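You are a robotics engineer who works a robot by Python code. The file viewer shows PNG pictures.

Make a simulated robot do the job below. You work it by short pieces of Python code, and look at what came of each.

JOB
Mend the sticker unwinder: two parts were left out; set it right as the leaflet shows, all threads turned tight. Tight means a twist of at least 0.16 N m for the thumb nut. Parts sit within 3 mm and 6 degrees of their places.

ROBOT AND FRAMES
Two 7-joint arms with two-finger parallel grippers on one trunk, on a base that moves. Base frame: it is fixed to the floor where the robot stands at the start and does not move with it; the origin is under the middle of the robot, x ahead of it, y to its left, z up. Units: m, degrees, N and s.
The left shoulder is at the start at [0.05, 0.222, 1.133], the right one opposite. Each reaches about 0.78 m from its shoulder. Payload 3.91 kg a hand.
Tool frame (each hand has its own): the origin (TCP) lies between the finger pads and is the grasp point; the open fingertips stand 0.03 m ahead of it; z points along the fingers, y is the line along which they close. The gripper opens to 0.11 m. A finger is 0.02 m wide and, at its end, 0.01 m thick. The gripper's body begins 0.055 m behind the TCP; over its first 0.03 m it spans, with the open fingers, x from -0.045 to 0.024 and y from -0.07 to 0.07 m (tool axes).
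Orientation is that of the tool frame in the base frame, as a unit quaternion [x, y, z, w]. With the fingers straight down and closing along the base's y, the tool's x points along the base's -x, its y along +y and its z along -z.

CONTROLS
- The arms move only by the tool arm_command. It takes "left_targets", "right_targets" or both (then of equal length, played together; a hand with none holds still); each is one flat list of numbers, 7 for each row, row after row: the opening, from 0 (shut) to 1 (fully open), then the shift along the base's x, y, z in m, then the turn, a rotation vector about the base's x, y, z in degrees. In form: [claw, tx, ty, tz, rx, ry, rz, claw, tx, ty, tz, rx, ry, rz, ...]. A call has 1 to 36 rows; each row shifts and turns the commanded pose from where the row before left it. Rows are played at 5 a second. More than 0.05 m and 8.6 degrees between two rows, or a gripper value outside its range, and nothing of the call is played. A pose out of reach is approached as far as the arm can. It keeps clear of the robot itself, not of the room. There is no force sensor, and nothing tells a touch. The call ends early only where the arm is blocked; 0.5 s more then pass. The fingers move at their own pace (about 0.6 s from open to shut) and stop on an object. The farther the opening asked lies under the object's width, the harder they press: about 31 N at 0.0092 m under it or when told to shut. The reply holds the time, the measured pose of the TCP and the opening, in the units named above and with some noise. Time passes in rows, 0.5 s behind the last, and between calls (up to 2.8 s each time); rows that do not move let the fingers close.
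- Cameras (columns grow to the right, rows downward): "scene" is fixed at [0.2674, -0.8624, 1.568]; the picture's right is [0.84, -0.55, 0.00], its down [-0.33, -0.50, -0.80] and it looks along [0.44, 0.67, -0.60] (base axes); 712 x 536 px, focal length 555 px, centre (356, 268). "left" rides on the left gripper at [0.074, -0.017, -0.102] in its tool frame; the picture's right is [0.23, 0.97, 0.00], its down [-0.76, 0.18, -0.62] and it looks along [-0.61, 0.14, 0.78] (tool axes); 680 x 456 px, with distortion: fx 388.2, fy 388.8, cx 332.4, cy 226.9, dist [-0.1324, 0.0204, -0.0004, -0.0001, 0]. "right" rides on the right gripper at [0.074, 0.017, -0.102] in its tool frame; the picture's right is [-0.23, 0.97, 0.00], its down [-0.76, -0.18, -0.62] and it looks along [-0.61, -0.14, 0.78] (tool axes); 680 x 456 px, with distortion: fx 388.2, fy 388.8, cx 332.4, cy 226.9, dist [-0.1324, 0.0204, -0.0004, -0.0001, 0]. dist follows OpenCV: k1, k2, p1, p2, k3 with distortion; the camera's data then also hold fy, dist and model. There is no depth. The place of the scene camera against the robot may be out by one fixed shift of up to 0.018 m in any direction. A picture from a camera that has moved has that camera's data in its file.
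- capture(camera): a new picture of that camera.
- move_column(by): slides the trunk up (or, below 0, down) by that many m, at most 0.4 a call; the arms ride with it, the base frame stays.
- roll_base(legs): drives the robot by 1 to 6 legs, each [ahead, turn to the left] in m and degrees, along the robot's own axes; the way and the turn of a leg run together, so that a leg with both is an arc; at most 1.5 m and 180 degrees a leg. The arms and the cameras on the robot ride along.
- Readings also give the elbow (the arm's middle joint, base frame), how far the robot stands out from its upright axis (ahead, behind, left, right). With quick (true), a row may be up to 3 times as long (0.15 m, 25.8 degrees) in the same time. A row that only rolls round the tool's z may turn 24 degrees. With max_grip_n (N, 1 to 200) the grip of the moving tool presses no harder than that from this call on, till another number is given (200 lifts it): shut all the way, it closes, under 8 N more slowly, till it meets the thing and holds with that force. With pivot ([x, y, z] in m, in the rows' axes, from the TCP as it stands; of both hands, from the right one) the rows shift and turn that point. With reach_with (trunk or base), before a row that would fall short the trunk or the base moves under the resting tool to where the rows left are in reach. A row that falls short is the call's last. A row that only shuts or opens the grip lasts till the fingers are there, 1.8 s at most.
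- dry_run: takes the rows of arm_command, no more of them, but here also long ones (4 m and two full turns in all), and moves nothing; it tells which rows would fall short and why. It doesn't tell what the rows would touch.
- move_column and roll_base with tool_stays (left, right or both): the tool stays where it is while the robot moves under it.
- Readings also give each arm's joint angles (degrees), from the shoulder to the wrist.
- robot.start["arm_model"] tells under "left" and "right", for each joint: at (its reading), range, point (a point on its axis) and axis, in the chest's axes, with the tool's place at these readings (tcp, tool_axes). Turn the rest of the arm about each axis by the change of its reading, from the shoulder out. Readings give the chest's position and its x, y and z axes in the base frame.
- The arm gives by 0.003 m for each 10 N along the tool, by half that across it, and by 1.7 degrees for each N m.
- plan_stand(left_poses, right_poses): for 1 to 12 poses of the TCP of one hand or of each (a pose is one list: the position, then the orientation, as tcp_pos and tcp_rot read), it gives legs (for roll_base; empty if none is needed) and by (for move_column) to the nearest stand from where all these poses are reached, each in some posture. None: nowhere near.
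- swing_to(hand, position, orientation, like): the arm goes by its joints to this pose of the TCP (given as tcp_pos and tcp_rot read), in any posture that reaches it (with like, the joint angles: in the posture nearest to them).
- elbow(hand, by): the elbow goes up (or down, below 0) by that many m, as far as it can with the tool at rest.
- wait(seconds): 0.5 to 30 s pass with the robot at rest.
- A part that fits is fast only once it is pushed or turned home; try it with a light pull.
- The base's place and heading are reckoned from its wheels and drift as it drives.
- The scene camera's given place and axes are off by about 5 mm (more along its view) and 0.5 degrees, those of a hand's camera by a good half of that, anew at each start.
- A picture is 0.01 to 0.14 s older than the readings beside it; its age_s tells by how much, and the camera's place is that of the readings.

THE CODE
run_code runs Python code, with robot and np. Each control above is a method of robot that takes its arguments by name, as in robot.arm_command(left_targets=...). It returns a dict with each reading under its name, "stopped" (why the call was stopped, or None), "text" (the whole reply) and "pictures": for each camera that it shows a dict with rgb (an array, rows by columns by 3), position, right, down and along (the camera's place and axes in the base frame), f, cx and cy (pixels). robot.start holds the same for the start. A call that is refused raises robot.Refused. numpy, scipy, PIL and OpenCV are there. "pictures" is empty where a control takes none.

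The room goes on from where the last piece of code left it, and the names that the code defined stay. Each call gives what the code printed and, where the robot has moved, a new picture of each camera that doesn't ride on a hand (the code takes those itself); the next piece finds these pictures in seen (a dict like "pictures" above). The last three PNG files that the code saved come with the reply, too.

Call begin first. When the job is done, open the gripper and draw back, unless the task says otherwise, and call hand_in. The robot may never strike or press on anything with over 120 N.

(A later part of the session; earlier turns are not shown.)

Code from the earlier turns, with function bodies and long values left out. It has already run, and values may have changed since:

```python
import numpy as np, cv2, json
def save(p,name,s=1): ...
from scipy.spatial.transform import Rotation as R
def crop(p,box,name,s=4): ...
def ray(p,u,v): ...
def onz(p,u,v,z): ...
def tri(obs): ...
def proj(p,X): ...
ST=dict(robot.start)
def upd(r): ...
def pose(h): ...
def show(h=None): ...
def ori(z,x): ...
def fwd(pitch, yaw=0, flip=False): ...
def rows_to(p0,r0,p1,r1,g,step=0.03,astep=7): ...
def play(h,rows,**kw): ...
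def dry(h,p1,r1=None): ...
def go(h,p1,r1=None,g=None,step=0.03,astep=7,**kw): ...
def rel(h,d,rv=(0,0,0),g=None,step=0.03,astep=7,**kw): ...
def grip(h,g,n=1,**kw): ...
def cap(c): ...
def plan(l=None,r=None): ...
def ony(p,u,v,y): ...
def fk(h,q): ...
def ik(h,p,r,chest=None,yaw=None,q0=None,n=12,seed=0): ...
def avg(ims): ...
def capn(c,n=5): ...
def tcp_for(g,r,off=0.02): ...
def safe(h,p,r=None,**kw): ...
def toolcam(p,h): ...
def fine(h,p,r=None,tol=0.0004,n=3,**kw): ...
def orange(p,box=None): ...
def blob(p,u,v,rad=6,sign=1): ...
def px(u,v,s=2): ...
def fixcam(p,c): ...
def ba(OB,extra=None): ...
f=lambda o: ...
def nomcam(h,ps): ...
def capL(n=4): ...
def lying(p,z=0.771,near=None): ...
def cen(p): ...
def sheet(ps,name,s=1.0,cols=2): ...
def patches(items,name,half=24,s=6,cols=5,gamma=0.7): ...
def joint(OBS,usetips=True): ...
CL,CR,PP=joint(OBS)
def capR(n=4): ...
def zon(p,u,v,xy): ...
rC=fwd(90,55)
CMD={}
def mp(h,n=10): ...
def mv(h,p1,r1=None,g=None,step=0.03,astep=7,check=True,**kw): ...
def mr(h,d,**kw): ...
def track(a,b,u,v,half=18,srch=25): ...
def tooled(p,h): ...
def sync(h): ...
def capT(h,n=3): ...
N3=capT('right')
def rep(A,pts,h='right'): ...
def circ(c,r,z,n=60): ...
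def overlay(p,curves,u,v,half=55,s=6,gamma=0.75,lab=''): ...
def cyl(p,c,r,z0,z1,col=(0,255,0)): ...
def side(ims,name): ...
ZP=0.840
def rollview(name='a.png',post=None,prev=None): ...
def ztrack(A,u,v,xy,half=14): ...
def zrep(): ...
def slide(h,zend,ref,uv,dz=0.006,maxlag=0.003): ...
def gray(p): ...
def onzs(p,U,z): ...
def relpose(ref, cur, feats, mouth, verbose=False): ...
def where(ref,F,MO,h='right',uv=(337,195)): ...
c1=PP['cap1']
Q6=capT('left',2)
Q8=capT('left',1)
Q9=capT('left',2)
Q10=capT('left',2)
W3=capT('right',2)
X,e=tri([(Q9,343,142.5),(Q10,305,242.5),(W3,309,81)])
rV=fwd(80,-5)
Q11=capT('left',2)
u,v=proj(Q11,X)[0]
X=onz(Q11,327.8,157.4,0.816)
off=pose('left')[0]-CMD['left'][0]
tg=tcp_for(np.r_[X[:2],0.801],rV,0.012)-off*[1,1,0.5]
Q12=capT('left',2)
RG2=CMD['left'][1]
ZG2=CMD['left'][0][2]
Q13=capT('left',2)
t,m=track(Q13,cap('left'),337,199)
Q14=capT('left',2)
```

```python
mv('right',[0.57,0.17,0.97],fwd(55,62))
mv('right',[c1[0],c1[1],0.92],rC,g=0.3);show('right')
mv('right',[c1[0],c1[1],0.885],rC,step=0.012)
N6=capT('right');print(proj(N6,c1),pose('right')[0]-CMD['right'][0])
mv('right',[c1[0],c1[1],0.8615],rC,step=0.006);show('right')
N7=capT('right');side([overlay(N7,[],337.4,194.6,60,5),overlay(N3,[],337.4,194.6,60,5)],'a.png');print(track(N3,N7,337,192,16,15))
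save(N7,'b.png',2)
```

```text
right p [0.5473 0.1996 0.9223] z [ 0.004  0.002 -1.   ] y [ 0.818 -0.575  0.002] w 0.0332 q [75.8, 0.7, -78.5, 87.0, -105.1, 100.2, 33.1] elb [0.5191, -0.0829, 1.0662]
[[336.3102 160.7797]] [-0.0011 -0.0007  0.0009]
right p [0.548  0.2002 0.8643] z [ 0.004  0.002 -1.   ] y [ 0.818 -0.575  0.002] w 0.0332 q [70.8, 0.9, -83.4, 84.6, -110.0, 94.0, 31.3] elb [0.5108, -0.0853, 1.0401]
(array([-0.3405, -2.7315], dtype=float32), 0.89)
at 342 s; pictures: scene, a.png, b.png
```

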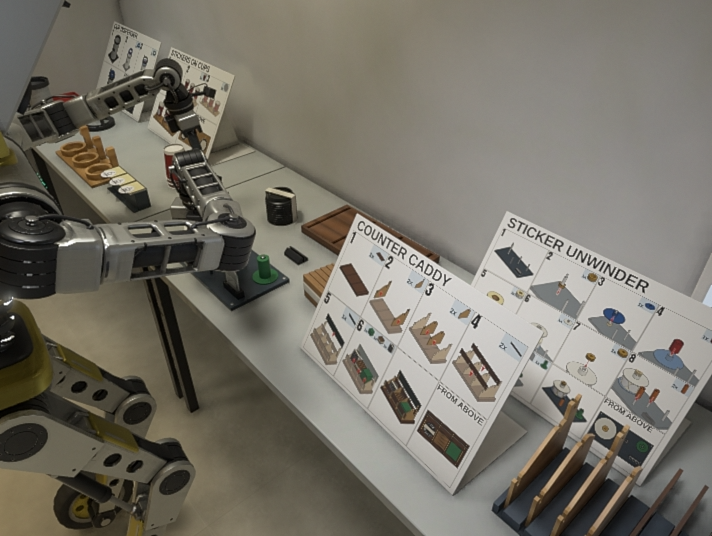

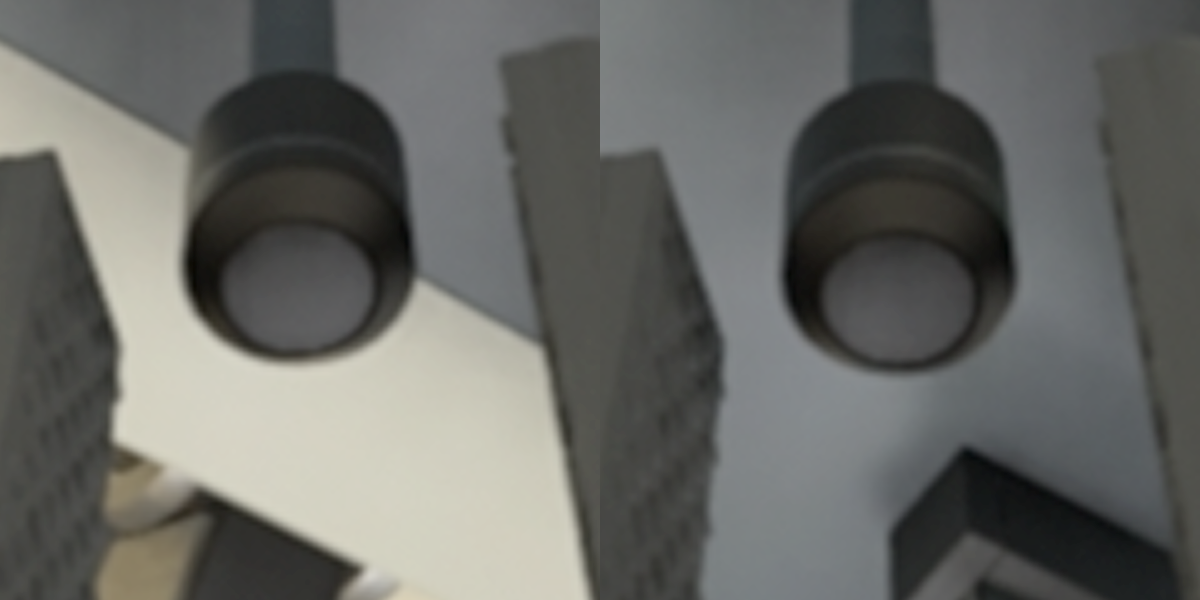

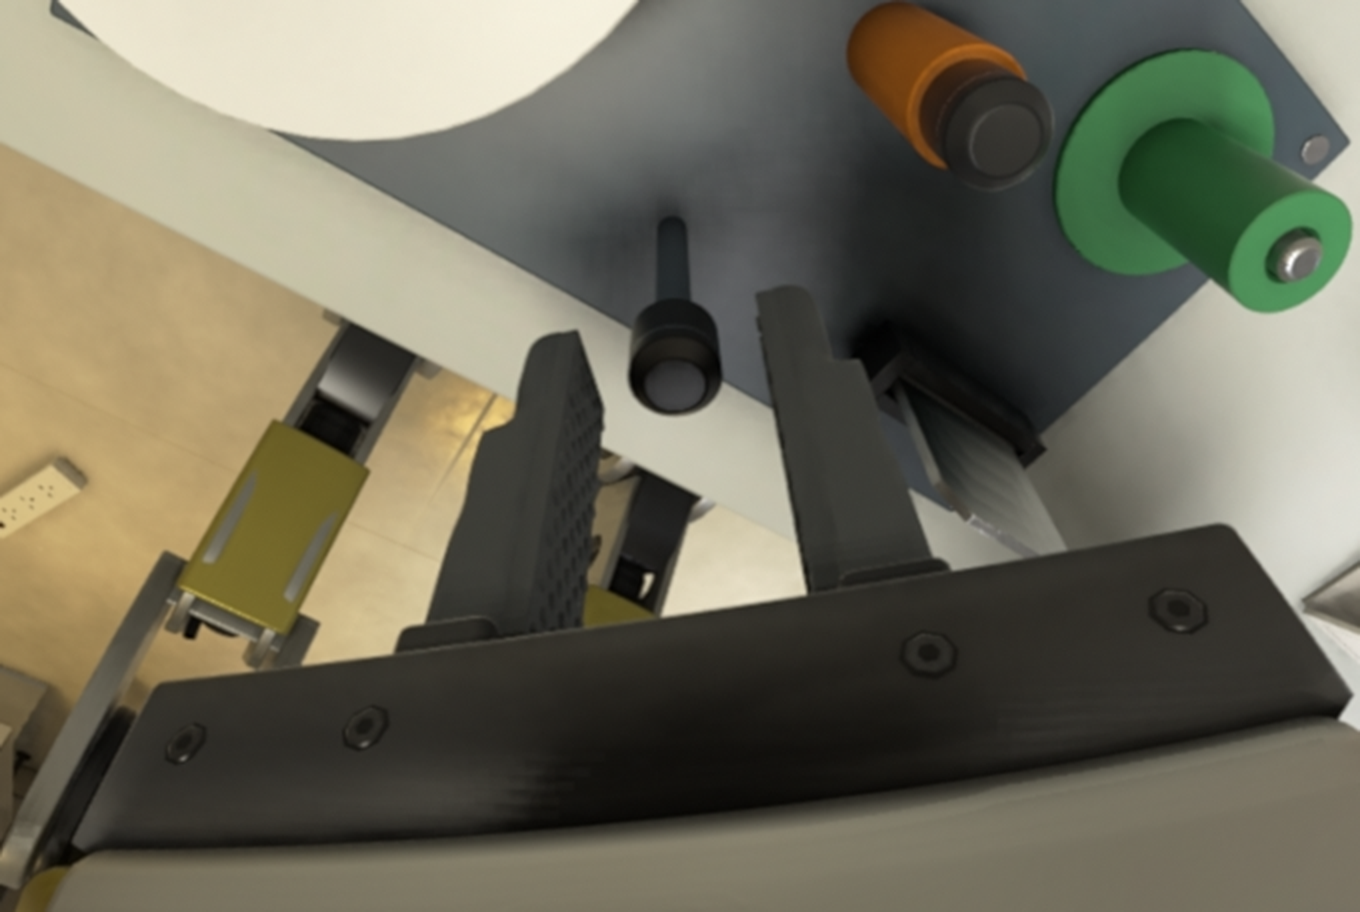

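```python
mr('right',[0.0003,0.0003,-0.0015])
Npre=capT('right')
grip('right',0.0,1);show('right')
K1=capT('right');PG1=CMD['right'][0].copy();PG=PG1
MO1=np.r_[c1[:2],0.831]
t,_=track(N7,K1,503,69,14,12);print(t)
def shift(f): 
    t,m=track(N7,K1,f[0],f[1],min(f[3],8),8);return (f[0]+t[0],f[1]+t[1],f[2],f[3])
F1=[shift(f) for f in [(503,69,0.848,14),(650,129,0.831,11),(658,75,0.772,7),(521,223,0.786,7),(485,260,0.828,8),(654,302,0.761,8),(30,236,0.02,10),(440,190,0.786,7)]]
patches([(str(i),K1,f[0],f[1]) for i,f in enumerate(F1)],'a.png',half=20,s=5,cols=4)
relpose(K1,Npre,F1,MO1,True)
for i in range(9):
    mr('right',[0,0,0.0006]);d,p=where(K1,F1,MO1)
    if d[2]>0.0015: break
```

```text
right p [0.5488 0.1992 0.8633] z [ 0.004  0.002 -1.   ] y [ 0.818 -0.575  0.002] w 0.0168 q [70.7, 0.9, -83.5, 84.6, -110.1, 93.9, 31.3] elb [0.5129, -0.0878, 1.0373]
[1.3652 1.0889]
d mm [ 0.14 -0.12 -0.06] rot [0.02 0.03 0.  ] n 8 res [0.1 0.1 0.1 0.1 0.1 0.1 0.1 0.1]
d mm [-0.01  0.02  0.05] rot [0.01 0.   0.  ] n 8 res 0.04
   cmd [0.  0.  0.6] slip px [0.01 0.06] 1.0 w 0.0168
d mm [-0.01 -0.    0.01] rot [-0.01  0.01  0.  ] n 8 res 0.06
   cmd [0.  0.  1.2] slip px [0.01 0.06] 1.0 w 0.0168
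d mm [-0.01 -0.    0.02] rot [-0.01  0.02  0.  ] n 8 res 0.06
   cmd [0.  0.  1.8] slip px [0.01 0.06] 1.0 w 0.0168
d mm [-0.02  0.01  0.03] rot [-0.01  0.03  0.  ] n 8 res 0.06
   cmd [0.  0.  2.4] slip px [0.01 0.06] 1.0 w 0.0168
d mm [-0.01 -0.01  0.01] rot [-0.02  0.04  0.  ] n 8 res 0.08
   cmd [0. 0. 3.] slip px [0.01 0.06] 1.0 w 0.0168
d mm [0.06 0.07 3.1 ] rot [0.03 0.02 0.02] n 8 res 0.09
   cmd [0.  0.  3.6] slip px [0.   0.05] 1.0 w 0.0168
at 350 s; pictures: scene, a.png
```

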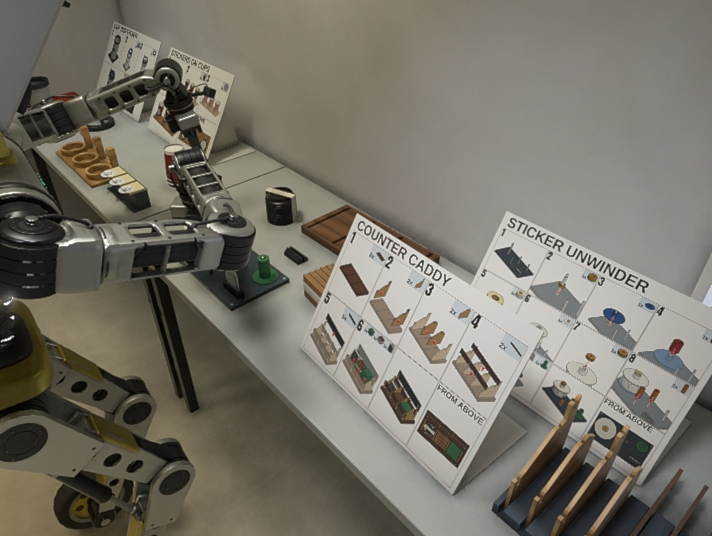

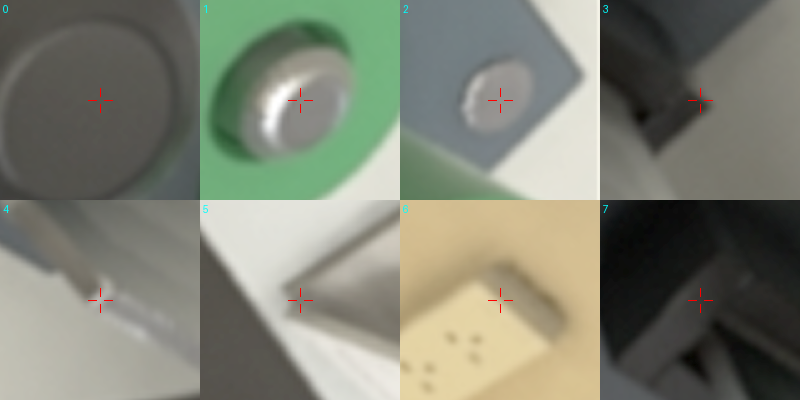

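```python
def step(dz):
    mr('right',[0,0,dz],step=0.003);upd(robot.wait(seconds=0.5));p=fixcam(capn('right',2),CR)
    import io,contextlib
    with contextlib.redirect_stdout(io.StringIO()): d,rv=relpose(KR,p,FR,MR)
    t,m=track(KR,p,337,195,13,8)
    print('cmd %.1f  d %s slip %s'%((CMD['right'][0][2]-PG[2])*1e3,(d*1e3).round(2),t.round(2)));return d
KR,FR,MR=K1,F1,MO1
for i in range(9): step(-0.001)
print('back')
step(0.003);step(0.0024)
for i in range(10):
    d=step(0.0006)
    if d[2]>0.0013: break
```

```text
cmd 2.6  d [0.01 0.07 1.95] slip [0.01 0.05]
cmd 1.6  d [-0.02  0.12  0.91] slip [0.02 0.06]
cmd 0.6  d [0.02 0.   0.83] slip [0.02 0.05]
cmd -0.4  d [ 0.14  0.06 -0.35] slip [0.02 0.05]
cmd -1.4  d [ 0.09  0.25 -0.33] slip [0.04 0.05]
cmd -2.4  d [ 0.08  0.36 -0.49] slip [0.04 0.04]
cmd -3.4  d [ 0.1   0.43 -0.63] slip [0.05 0.04]
cmd -4.4  d [-0.09  0.47 -0.5 ] slip [0.07 0.03]
cmd -5.4  d [-0.27  0.44 -0.61] slip [0.06 0.02]
back
cmd -2.4  d [-0.2  -0.02 -0.55] slip [0.03 0.04]
cmd 0.0  d [-0.23 -0.01 -0.14] slip [0.   0.06]
cmd 0.6  d [-0.28 -0.41 -0.29] slip [0.02 0.05]
cmd 1.2  d [-0.3  -0.29 -0.06] slip [0.02 0.06]
cmd 1.8  d [-0.27 -0.17  1.  ] slip [-0.    0.06]
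cmd 2.4  d [-0.22 -0.13  2.05] slip [-0.    0.06]
at 363 s; pictures: scene
```

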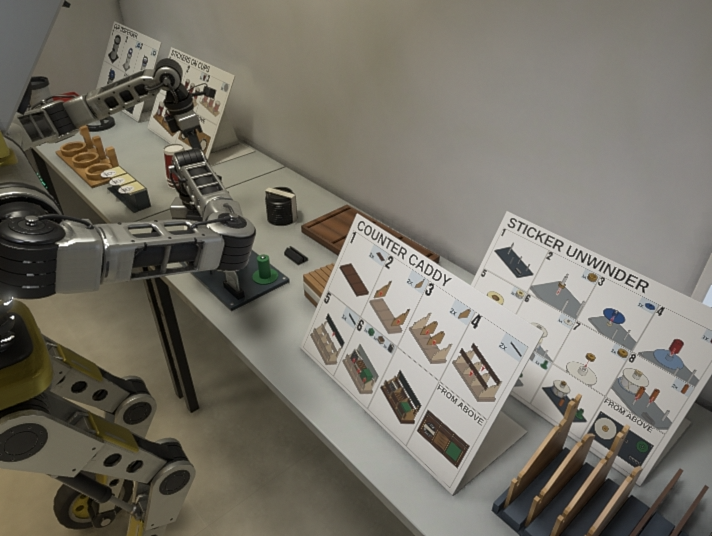

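```python
step(-0.004);step(-0.003)
for i in range(5): d=step(-0.0015)
print('back')
step(0.005);step(0.004);step(0.002);step(0.001)
for i in range(8):
    d=step(0.0006)
    if d[2]>0.0008: break
```

```text
cmd -1.6  d [-0.11 -0.07 -0.42] slip [0.04 0.04]
cmd -4.6  d [ 0.01  0.52 -0.57] slip [0.07 0.04]
cmd -6.1  d [-0.08  0.43 -0.79] slip [0.08 0.02]
cmd -7.6  d [ 0.05  0.55 -0.83] slip [0.08 0.04]
cmd -9.1  d [ 0.12  0.61 -0.97] slip [0.05 0.03]
cmd -10.6  d [ 0.08  0.72 -0.77] slip [0.04 0.01]
cmd -12.1  d [ 0.15  0.79 -1.88] slip [-0.14  1.23]
back
cmd -7.1  d [ 0.03  0.75 -1.5 ] slip [-0.18  1.26]
cmd -3.1  d [ 0.15  0.07 -1.44] slip [-0.17  1.29]
cmd -1.1  d [ 0.15  0.06 -1.06] slip [-0.16  1.29]
cmd -0.1  d [ 0.41 -0.21 -0.12] slip [-0.19  1.29]
cmd 0.5  d [ 0.4  -0.12  0.05] slip [-0.2  1.3]
cmd 1.1  d [0.37 0.06 1.28] slip [-0.21  1.29]
at 375 s; pictures: scene
```

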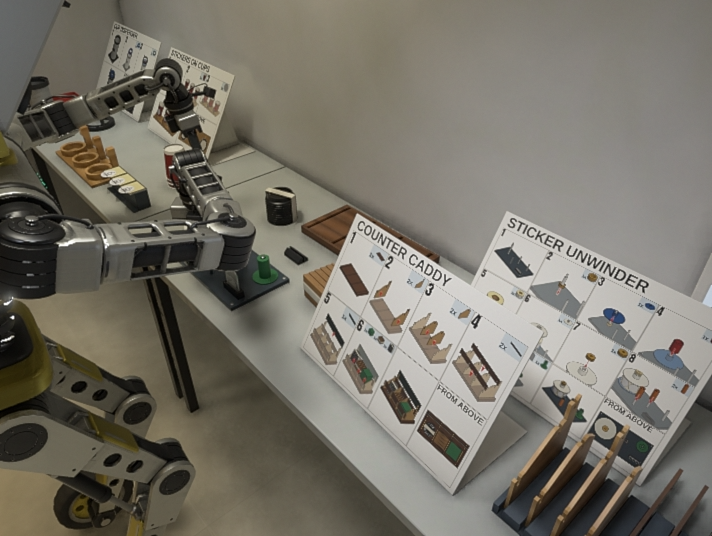

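```python
step(-0.005);step(0.0025)
play('right',[[g,0,0,0,0,0,0] for g in (0.22,0.22,0.3)]);upd(robot.wait(seconds=2))
step(0.0012)
grip('right',0.0,1);step(0)
for i in range(9):
    d=step(0.0006)
    if d[2]>0.0015: break
```

```text
cmd -3.9  d [ 0.44  0.22 -1.6 ] slip [-0.17  1.29]
cmd -1.4  d [-0.   -0.   -1.28] slip [-0.17  1.29]
cmd -0.2  d [-0.46 -0.5  -0.74] slip [ 0.05 -0.31]
cmd -0.2  d [-0.48 -0.51 -0.7 ] slip [-0.12 -0.21]
cmd 0.4  d [-0.46 -0.47 -0.69] slip [-0.12 -0.22]
cmd 1.0  d [-0.46 -0.47 -0.69] slip [-0.1  -0.23]
cmd 1.6  d [-0.12 -0.01  2.3 ] slip [-0.09 -0.24]
at 387 s; pictures: scene
```

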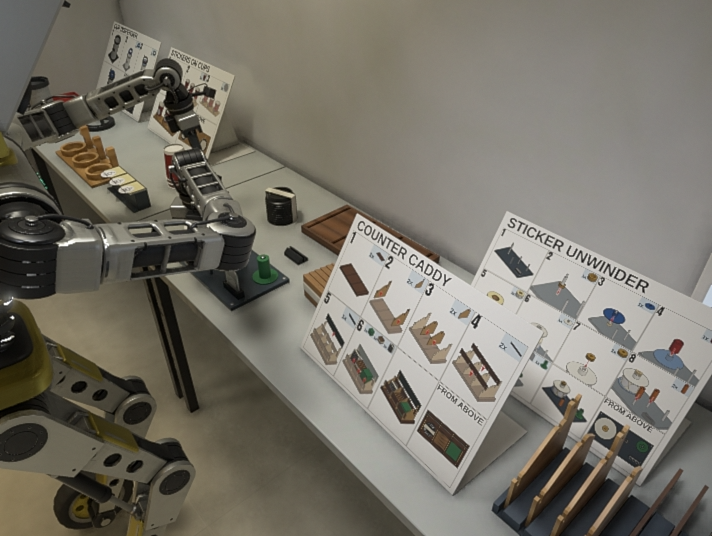

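```python
SEAT1=np.array([-0.46,-0.47,-0.69])*1e-3
d=step(0.004);K1b=capT('right',2);d=step(0.006);d=step(0.006)
mr('right',[0,0,0.025],step=0.008);K1t=capT('right');mr('right',[0,0,0.05])
mv('right',[0.53,0.10,0.97],fwd(50,60))
OBS1=(np.array([0.47,0.06,0.905]),fwd(10,60))
mv('right',[0.50,0.07,0.93],fwd(20,60));show('right')
try: mv('right',*OBS1)
except RuntimeError as e: print(e)
show('right')
rI=R.from_euler('z',-35,degrees=True)*RG2
mv('left',[0.57,0.33,0.99],R.from_euler('z',-20,degrees=True)*RG2);show('left')
mv('left',[c1[0]-0.003,c1[1]+0.003,0.94],rI);show('left')
A1=capT('right');B1=capT('left');save(A1,'a.png',2);save(B1,'b.png',2)
```

```text
cmd 5.6  d [-0.15 -0.19  4.47] slip [-0.09 -0.24]
cmd 11.6  d [-0.25  0.09 11.55] slip [-0.11 -0.24]
cmd 17.6  d [ 0.36  0.99 17.86] slip [-0.11 -0.23]
right p [0.4991 0.0696 0.9338] z [ 0.472  0.813 -0.34 ] y [ 0.866 -0.5    0.007] w 0.0171 q [22.4, 57.9, -57.8, 141.6, -163.3, 30.1, 33.0] elb [0.3282, -0.3597, 0.983]
right p [0.47   0.0605 0.9072] z [ 0.501  0.849 -0.169] y [ 0.862 -0.508  0.006] w 0.0171 q [-8.9, 52.8, -39.5, 138.6, -165.1, 12.4, 15.6] elb [0.2343, -0.353, 0.948]
left p [0.5702 0.3277 0.9908] z [ 0.159 -0.072 -0.985] y [-0.423 -0.906 -0.002] w 0.0207 q [69.5, 50.7, -56.9, 115.4, -100.2, 101.9, 29.2] elb [0.372, 0.5525, 1.0746]
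left p [0.5472 0.2004 0.9415] z [ 0.136 -0.111 -0.985] y [-0.642 -0.767 -0.002] w 0.0207 q [67.2, 32.1, -66.3, 117.0, -108.5, 99.8, 33.1] elb [0.4296, 0.4766, 1.0428]
at 402 s; pictures: scene, a.png, b.png
```

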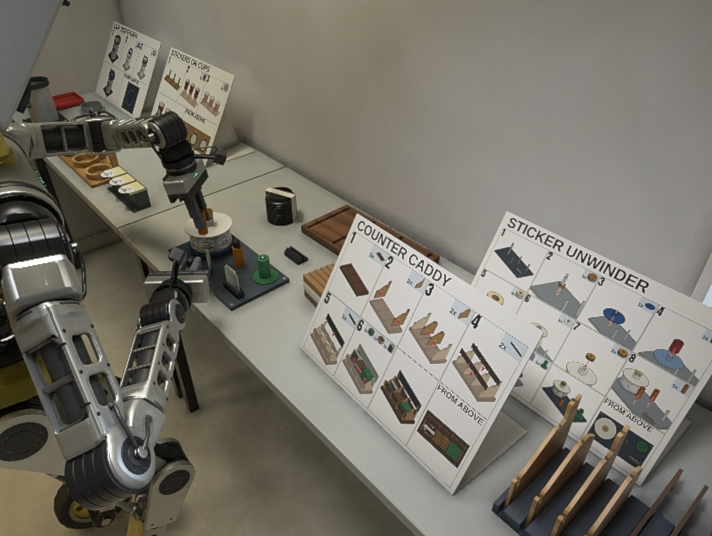

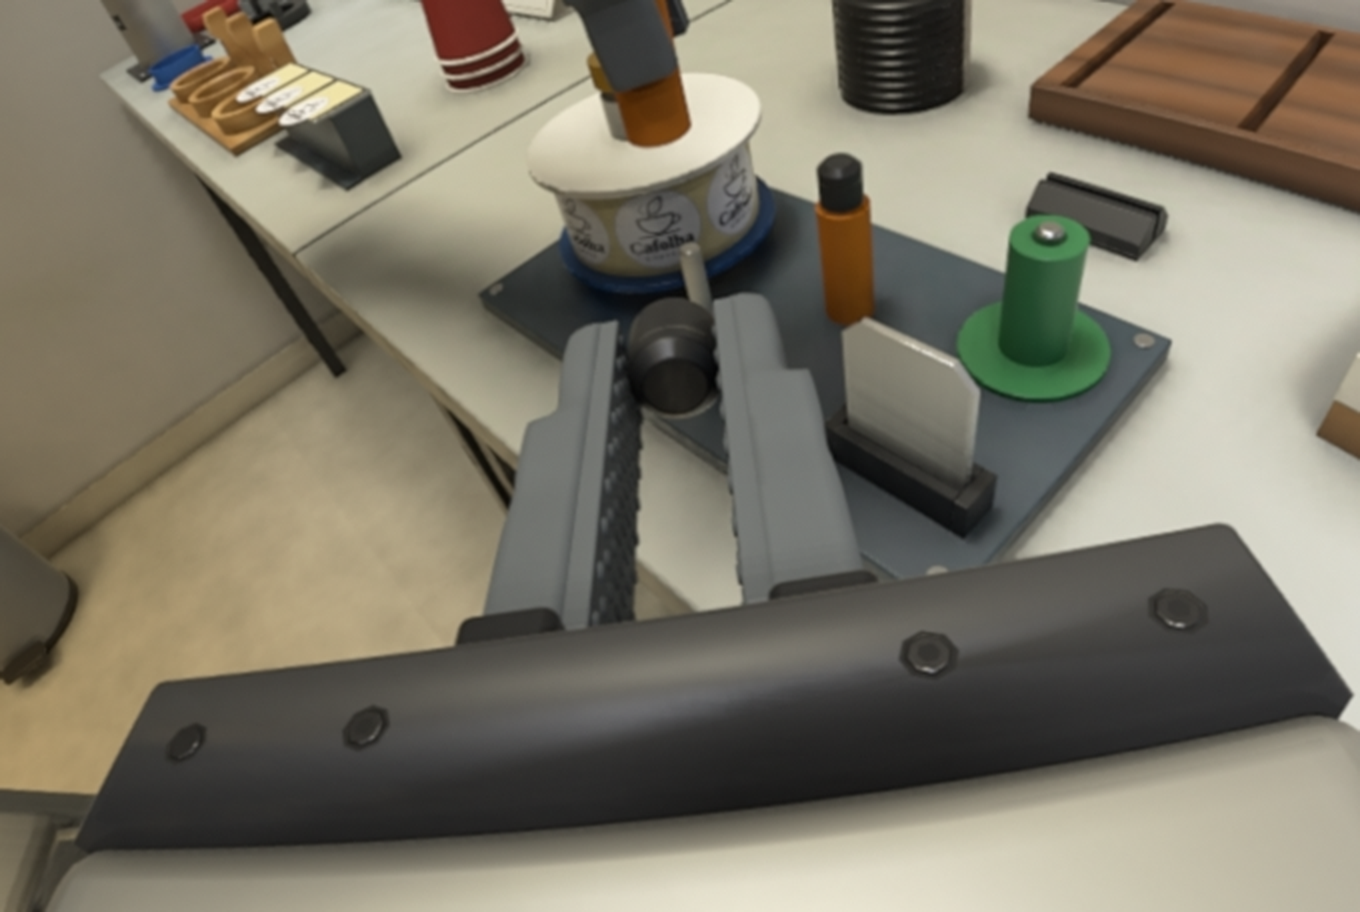

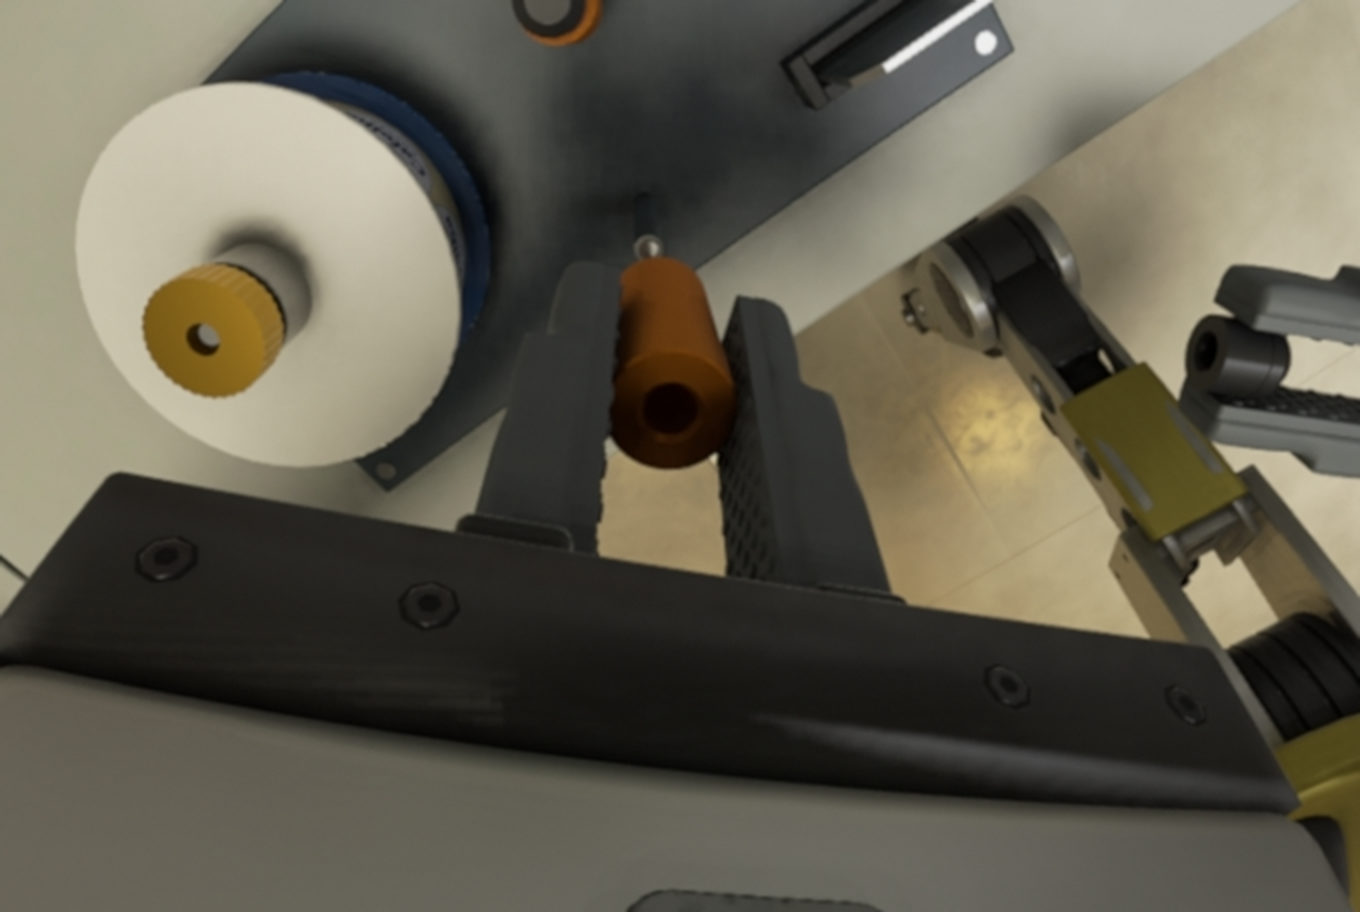

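```python
RTOP=(335.5,204.0)
pL=onz(B1,*px(648,247),ZP);pR=onz(A1,*px(690,250),ZP);print(pL,pR)
rtop=onz(B1,*RTOP,pose('left')[0][2]+0.002);print('roller top',rtop)
ims=[overlay(B1,cyl(B1,rtop,0.0108,rtop[2]-0.056,rtop[2])+cyl(B1,pL,0.004,0.77,ZP-0.001,(255,0,0)),332,160,80,4),
     overlay(A1,cyl(A1,pR,0.0108,rtop[2]-0.056,rtop[2])+cyl(A1,pR,0.004,0.77,ZP-0.001,(255,0,0)),335,90,53,6)]
side(ims,'a.png')
```

```text
[0.5494 0.1995 0.84  ] [0.5485 0.199  0.84  ]
roller top [0.5477 0.1988 0.9436]
at 402 s; pictures: a.png
```

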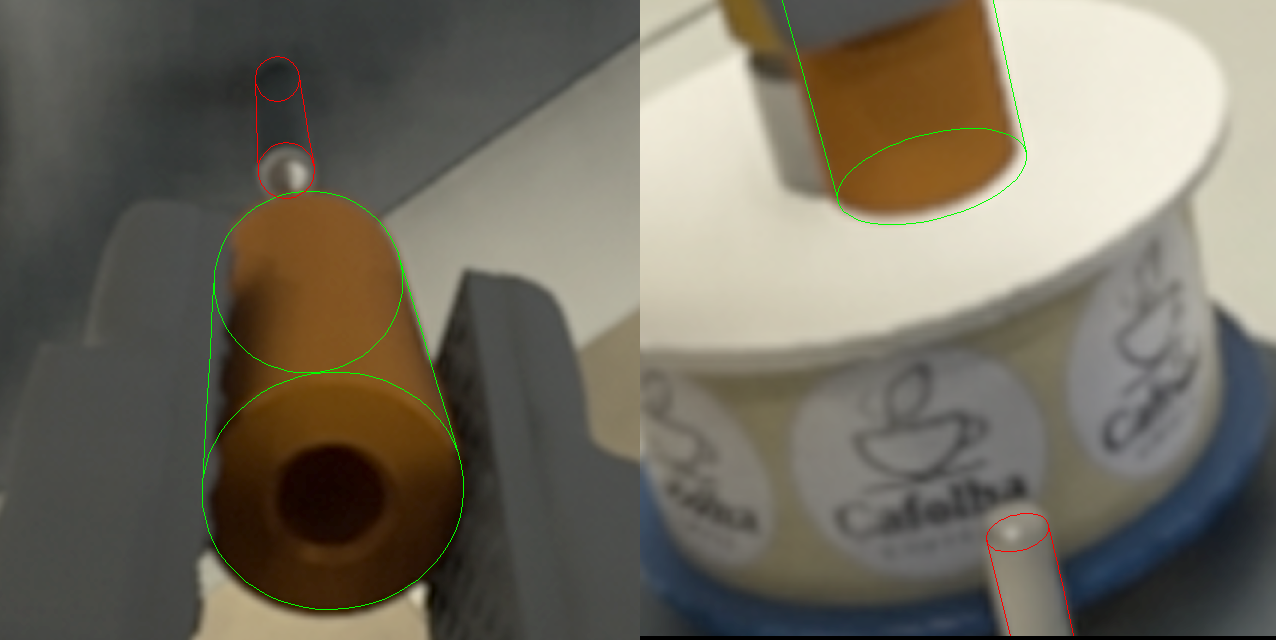

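```python
def rollview(name='a.png'):
    A=capT('right');B=capT('left',2);t=pose('left')[0]
    rt=onz(B,*RTOP,t[2]+0.002)
    ims=[overlay(B,cyl(B,rt,0.0108,rt[2]-0.056,rt[2])+cyl(B,rt,0.004,0.772,ZP-0.001,(255,0,0)),332,150,70,5,gamma=0.55),
     overlay(A,cyl(A,pR,0.0108,rt[2]-0.0555,rt[2]-0.03)+cyl(A,pR,0.004,0.80,ZP-0.001,(255,0,0)),*(proj(A,pR)[0]-[0,10]),39,9)]
    side(ims,name);return A,B,rt
mr('left',[0.0014,0.0008,-0.042],step=0.01);show('left')
A3,B3,rt=rollview();print(rt)
```

```text
left p [0.5482 0.2023 0.8993] z [ 0.136 -0.111 -0.985] y [-0.64  -0.769 -0.002] w 0.0207 q [62.7, 33.2, -69.6, 116.0, -114.0, 95.0, 31.3] elb [0.4168, 0.4865, 1.0264]
[0.5483 0.2018 0.9018]
at 405 s; pictures: scene, a.png
```

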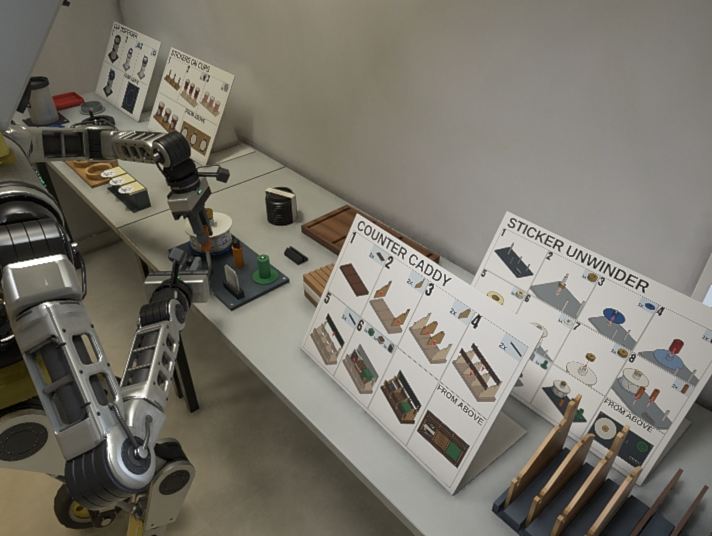

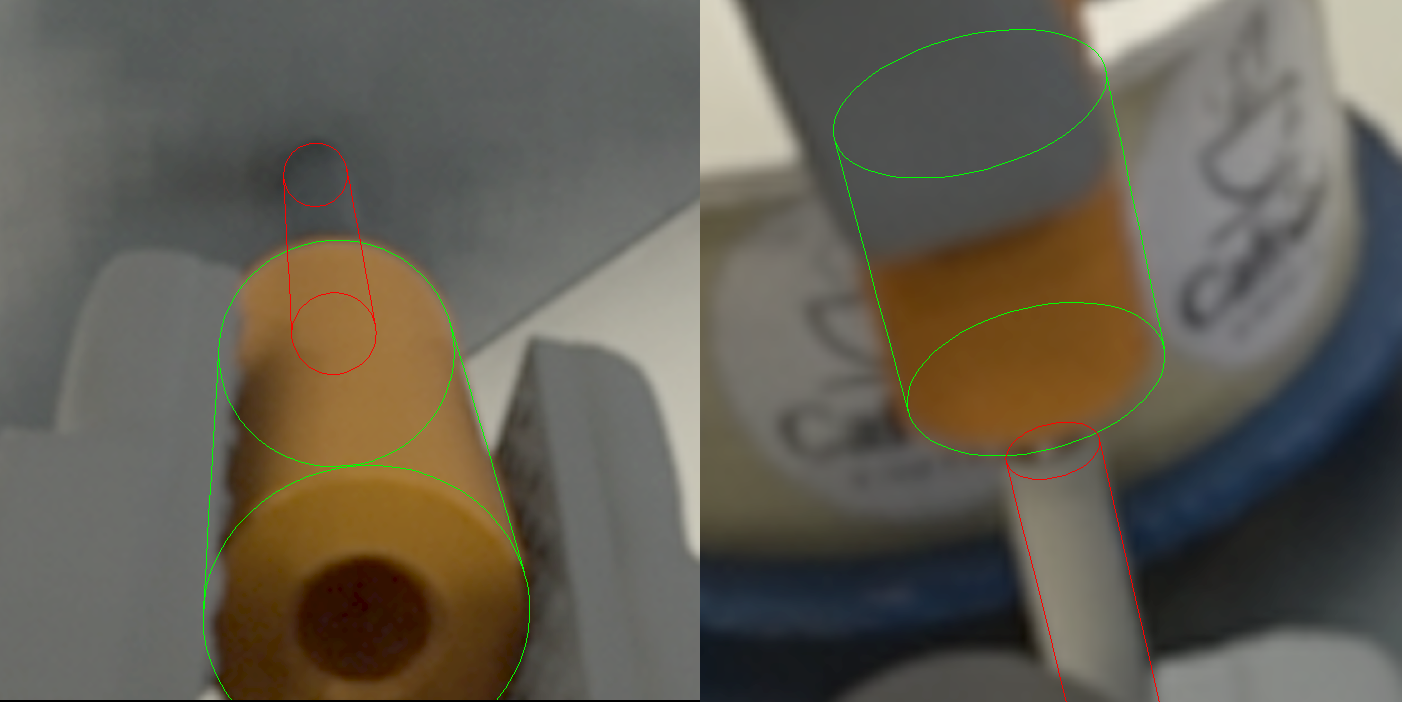

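```python
z0=CMD['left'][0][2];ub,vb=proj(A3,[pR[0]-0.006,pR[1]-0.009,rt[2]-0.056])[0]
def zrep():
    z=ztrack(A3,ub-6,vb-22,pR[:2]-[0.012,0.016],half=10);c=(CMD['left'][0][2]-z0)*1e3
    print(round(c,1),'meas',round((pose('left')[0][2]-z0)*1e3,1),z,track(B3,cap('left'),*RTOP),ST['left_width']);return z[0]-c
mr('left',[0.00045,-0.0008,-0.003],step=0.002);zrep()
rollview('a.png')
for i in range(4):
    mr('left',[0,0,-0.0025],step=0.0015)
    if zrep()>2.5: break
A4,B4,rt=rollview('b.png');print(rt)
```

```text
-3.0 meas -0.7 (np.float64(-2.7), array([2.2, 3.1], dtype=float32), 0.96) (array([-0.0376, -0.0373], dtype=float32), 1.0) 0.0207
-5.5 meas -3.9 (np.float64(-5.2), array([3.3, 6.2], dtype=float32), 0.96) (array([ 0.0135, -0.0293], dtype=float32), 1.0) 0.0207
-8.0 meas -5.1 (np.float64(-7.5), array([4.3, 9. ], dtype=float32), 0.95) (array([-0.0185, -0.0463], dtype=float32), 1.0) 0.0207
-10.5 meas -7.7 (np.float64(-9.7), array([ 4.3, 11.9], dtype=float32), 0.94) (array([-0.0108, -0.0217], dtype=float32), 1.0) 0.0207
-13.0 meas -10.9 (np.float64(-12.4), array([ 6.1, 15. ], dtype=float32), 0.96) (array([-0.0056, -0.0471], dtype=float32), 1.0) 0.0207
[0.5486 0.1988 0.8889]
at 410 s; pictures: scene, a.png, b.png
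```

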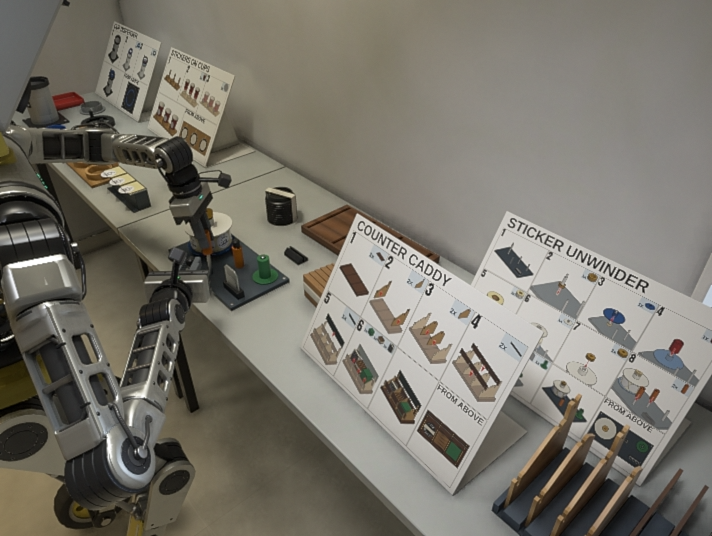

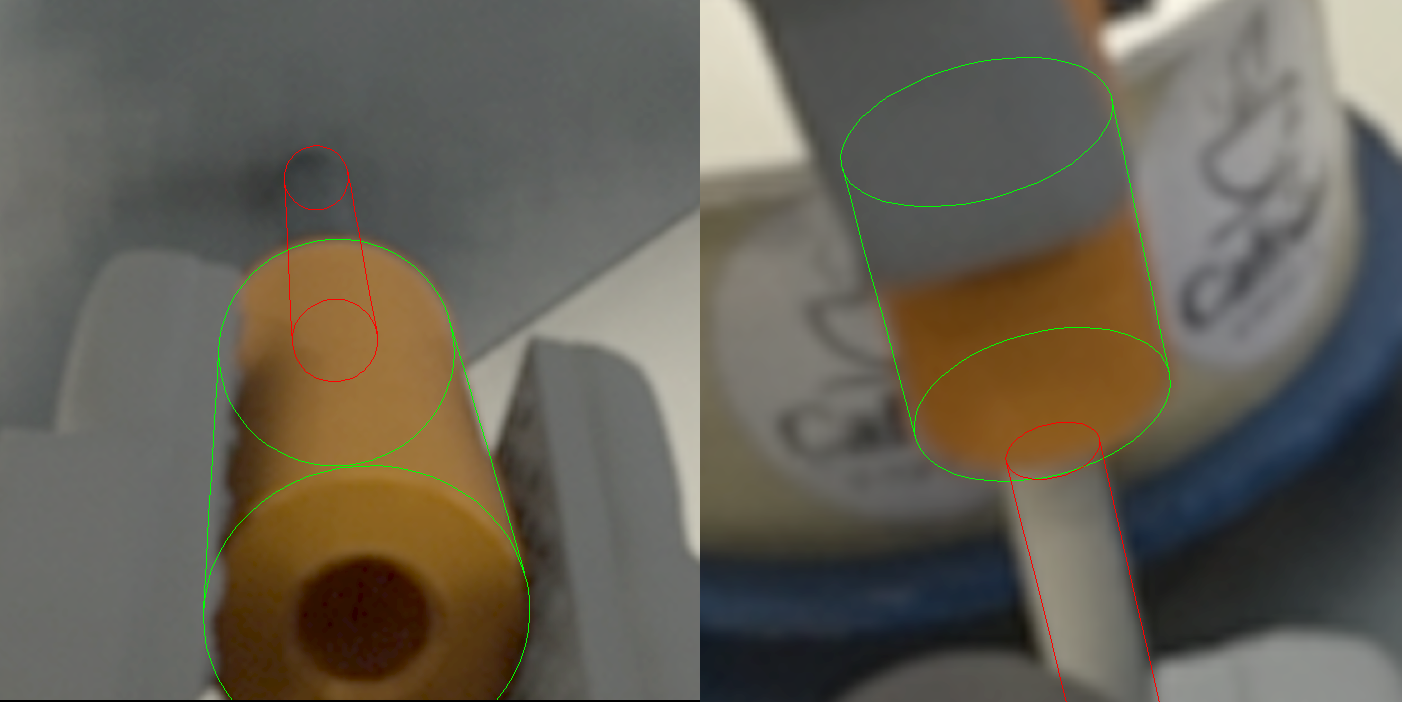

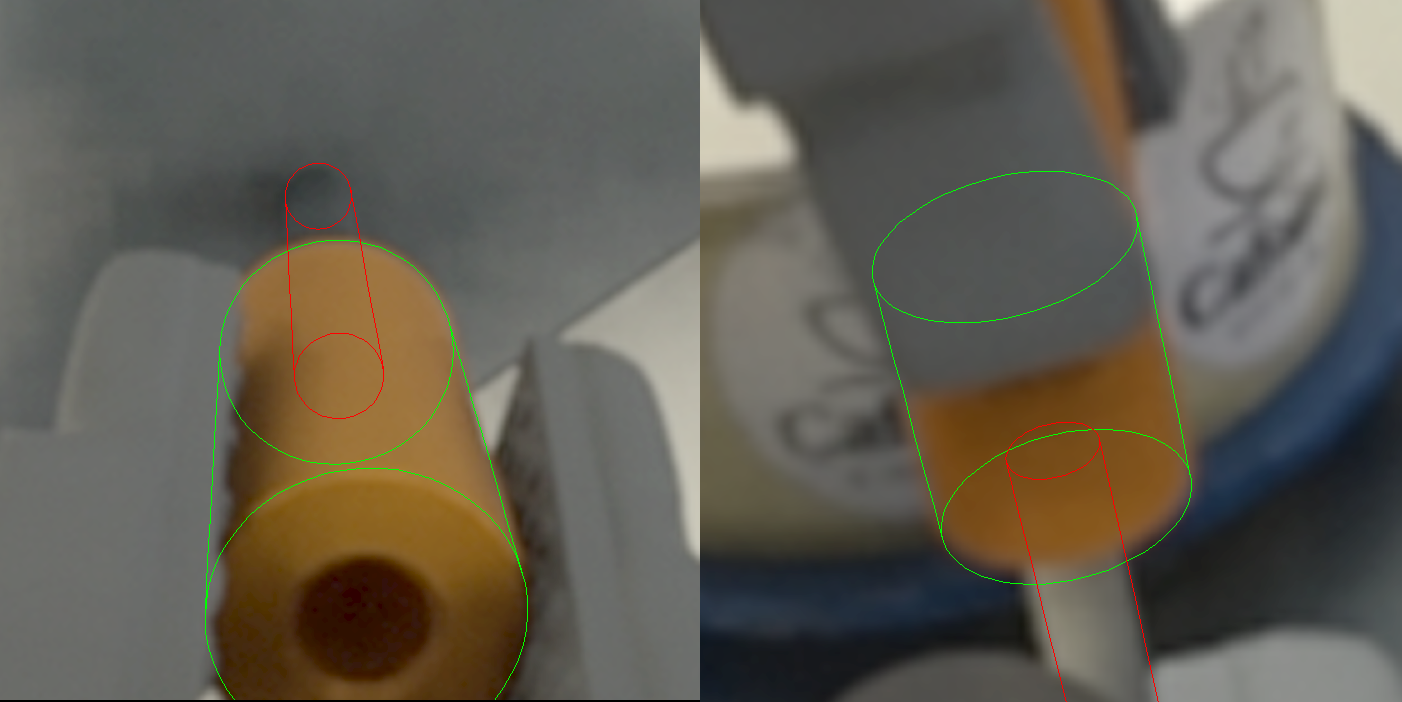

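```python
print(ZG2,CMD['left'][0])
ok=slide('left',ZG2+0.0115,B3,(335,222),maxlag=0.0042)
B6=capT('left',2);A6=capT('right',2);sheet([B6,A6],'a.png',1.2)
```

```text
0.81247653955422 [0.5473 0.2027 0.885 ]
0.879 [ 1.3 -1.4  2.5] [-0.3  0. ] 1.0 0.0207
0.873 [ 1.3 -2.6  2.6] [-0.3  0. ] 0.99 0.0207
0.867 [ 1.4 -1.8  2.1] [-0.4  0. ] 0.99 0.0207
0.861 [ 0.7 -2.3  3. ] [-0.3  0.1] 0.99 0.0207
0.855 [ 0.3 -2.1  1.9] [-0.4  0.1] 0.99 0.0207
0.849 [ 0.4 -3.2  2.9] [-0.4  0.1] 0.99 0.0207
0.843 [ 1.8 -2.1  1.7] [-0.4  0.1] 0.99 0.0207
0.837 [ 0.9 -1.9  3.3] [-0.2  0.1] 0.98 0.0207
0.831 [ 0.9 -1.2  1.8] [-0.6  0.9] 0.88 0.0207
0.825 [ 2.2 -2.9  2.9] [0.  0.8] 0.81 0.0207
0.824 [ 2.5 -1.5  2.9] [0.2 0.8] 0.8 0.0207
at 421 s; pictures: scene, a.png
```

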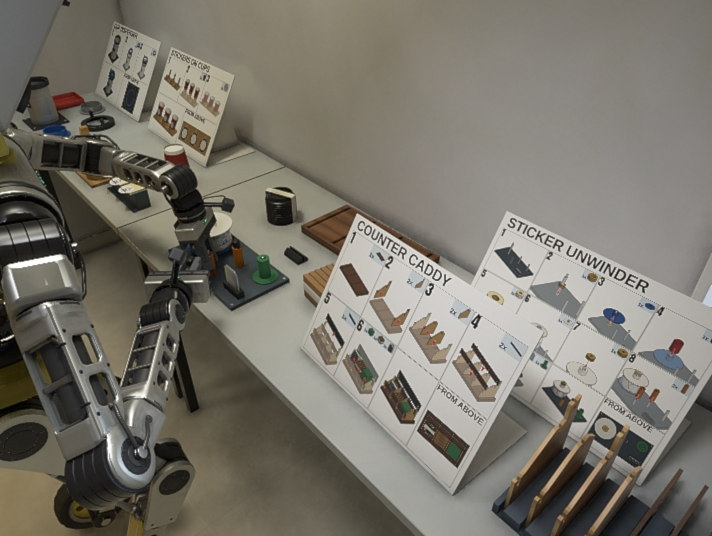

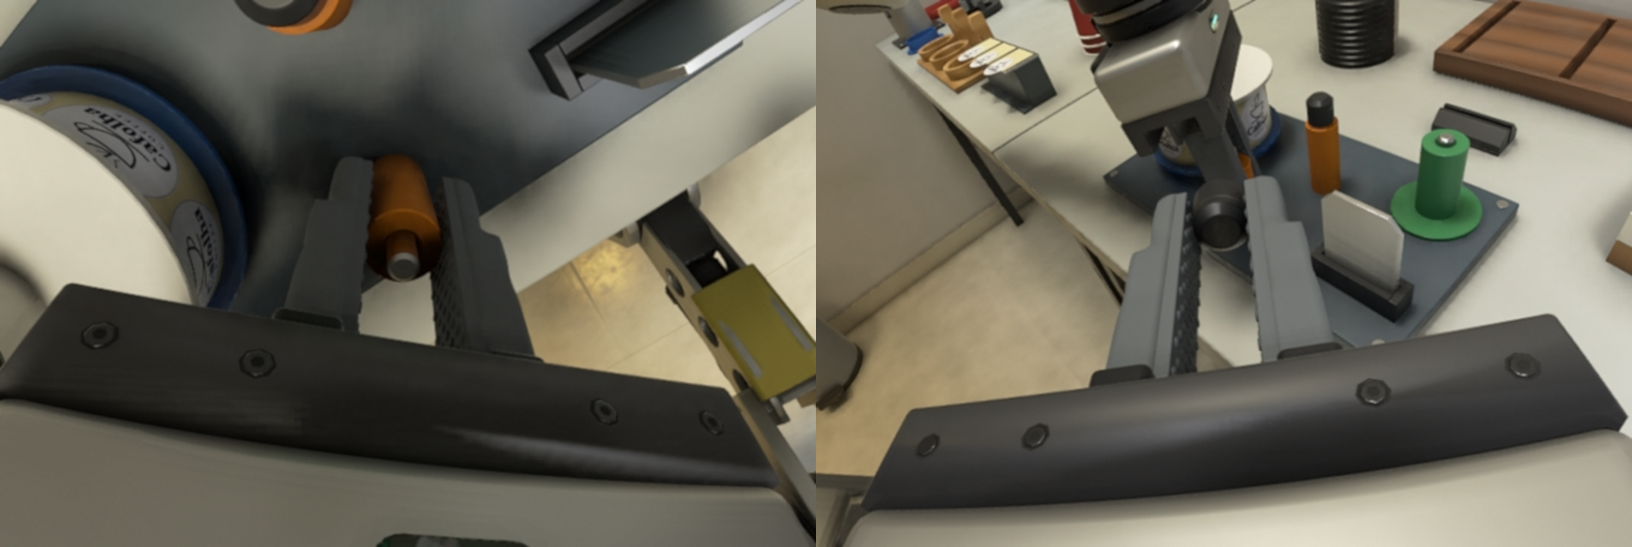

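```python
mr('left',[0,0,-0.001])
play('left',[[g,0,0,0,0,0,0] for g in (0.24,0.24,0.32)])
mr('left',[0,0,0.05],step=0.012);mr('left',[0,0,0.08],step=0.03)
mv('left',[0.54,0.36,1.0],fwd(55,-35),g=1.0)
mv('left',[0.50,0.36,0.95],fwd(25,-55));show('left')
mv('right',[0.50,0.07,0.94],fwd(22,60))
mv('right',[0.53,0.10,0.97],fwd(50,60))
mv('right',PG1+[0,0,0.07],rC)
mv('right',PG1+[0,0,0.018],rC,step=0.012);show('right')
d=step(0)-SEAT1
mr('right',[-d[0],-d[1],0.0125-d[2]],step=0.003)
for i in range(4):
    d=step(0)-SEAT1
    if np.linalg.norm(d[:2])<0.0005: break
    mr('right',[-0.7*d[0],-0.7*d[1],0])
J=capT('right',2);JL=capT('left',2);sheet([J,JL],'a.png',1.2)
```

```text
left p [0.5017 0.3588 0.9534] z [ 0.521 -0.743 -0.421] y [-0.82  -0.572 -0.005] w 0.1096 q [47.2, 96.4, -73.9, 127.9, -22.1, 22.3, -91.7] elb [0.1671, 0.6144, 1.1501]
right p [0.5487 0.1984 0.8797] z [ 0.004  0.005 -1.   ] y [ 0.819 -0.573  0.001] w 0.0171 q [70.6, 1.0, -80.6, 86.0, -110.5, 96.9, 31.5] elb [0.5122, -0.0888, 1.0412]
cmd 18.0  d [-0.5  -1.03 17.57] slip [-0.22 -1.04]
cmd 12.2  d [-0.5   0.58 11.7 ] slip [-0.23 -1.01]
cmd 12.2  d [-0.58  0.65 11.75] slip [-0.22 -1.01]
cmd 12.2  d [-0.27 -0.79 11.89] slip [-0.22 -1.01]
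at 439 s; pictures: scene, a.png
```

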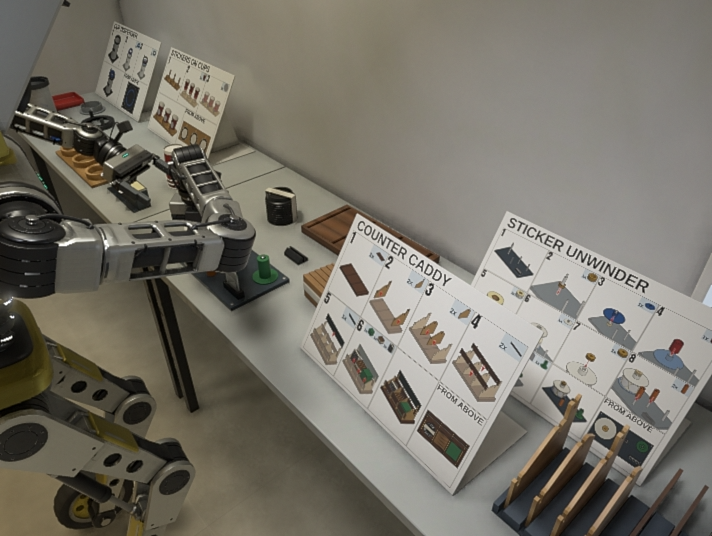

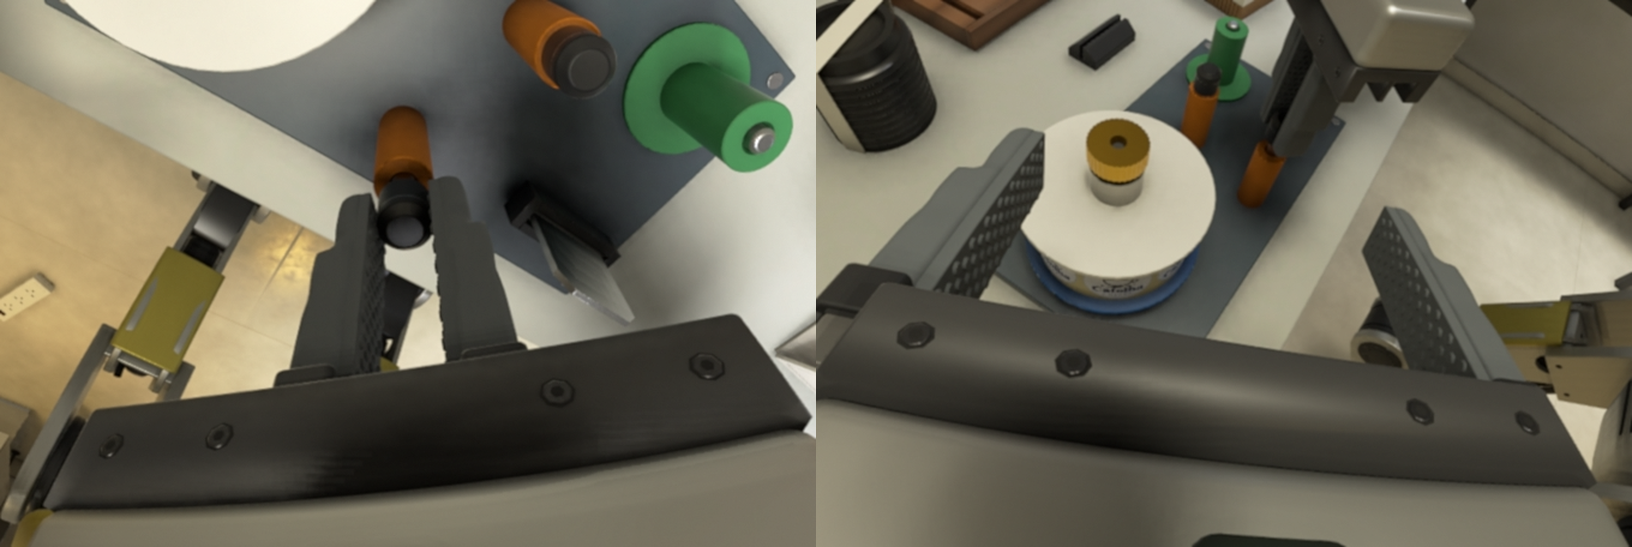

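```python
for i in range(12):
    mr('right',[-0.25*d[0],-0.25*d[1],-0.002],step=0.0015);d=step(0)-SEAT1
    lag=d[2]+SEAT1[2]-(CMD['right'][0][2]-PG[2])
    if (d[2]>0.0025 and lag>0.003) or lag>0.0055: break
print(lag)
```

```text
cmd 10.2  d [-0.35 -0.69 10.3 ] slip [-0.21 -1.01]
cmd 8.2  d [-0.35 -0.53  7.98] slip [-0.24 -1.  ]
cmd 6.2  d [-0.33 -0.52  5.86] slip [-0.25 -0.99]
cmd 4.2  d [-0.01 -0.8   3.84] slip [-0.25 -1.01]
cmd 2.2  d [-0.25 -0.81  1.62] slip [-0.19 -1.01]
cmd 0.2  d [-0.07 -0.85 -0.4 ] slip [-0.21 -1.01]
cmd -1.8  d [-0.14 -0.89 -0.66] slip [-0.18 -1.04]
cmd -3.8  d [-0.11 -0.64 -0.83] slip [-0.14 -1.06]
cmd -5.8  d [-0.15 -0.58 -0.78] slip [-0.19 -1.01]
cmd -7.8  d [-0.16 -0.6  -0.76] slip [-0.16 -1.06]
0.007003507225395
at 453 s; pictures: scene
```

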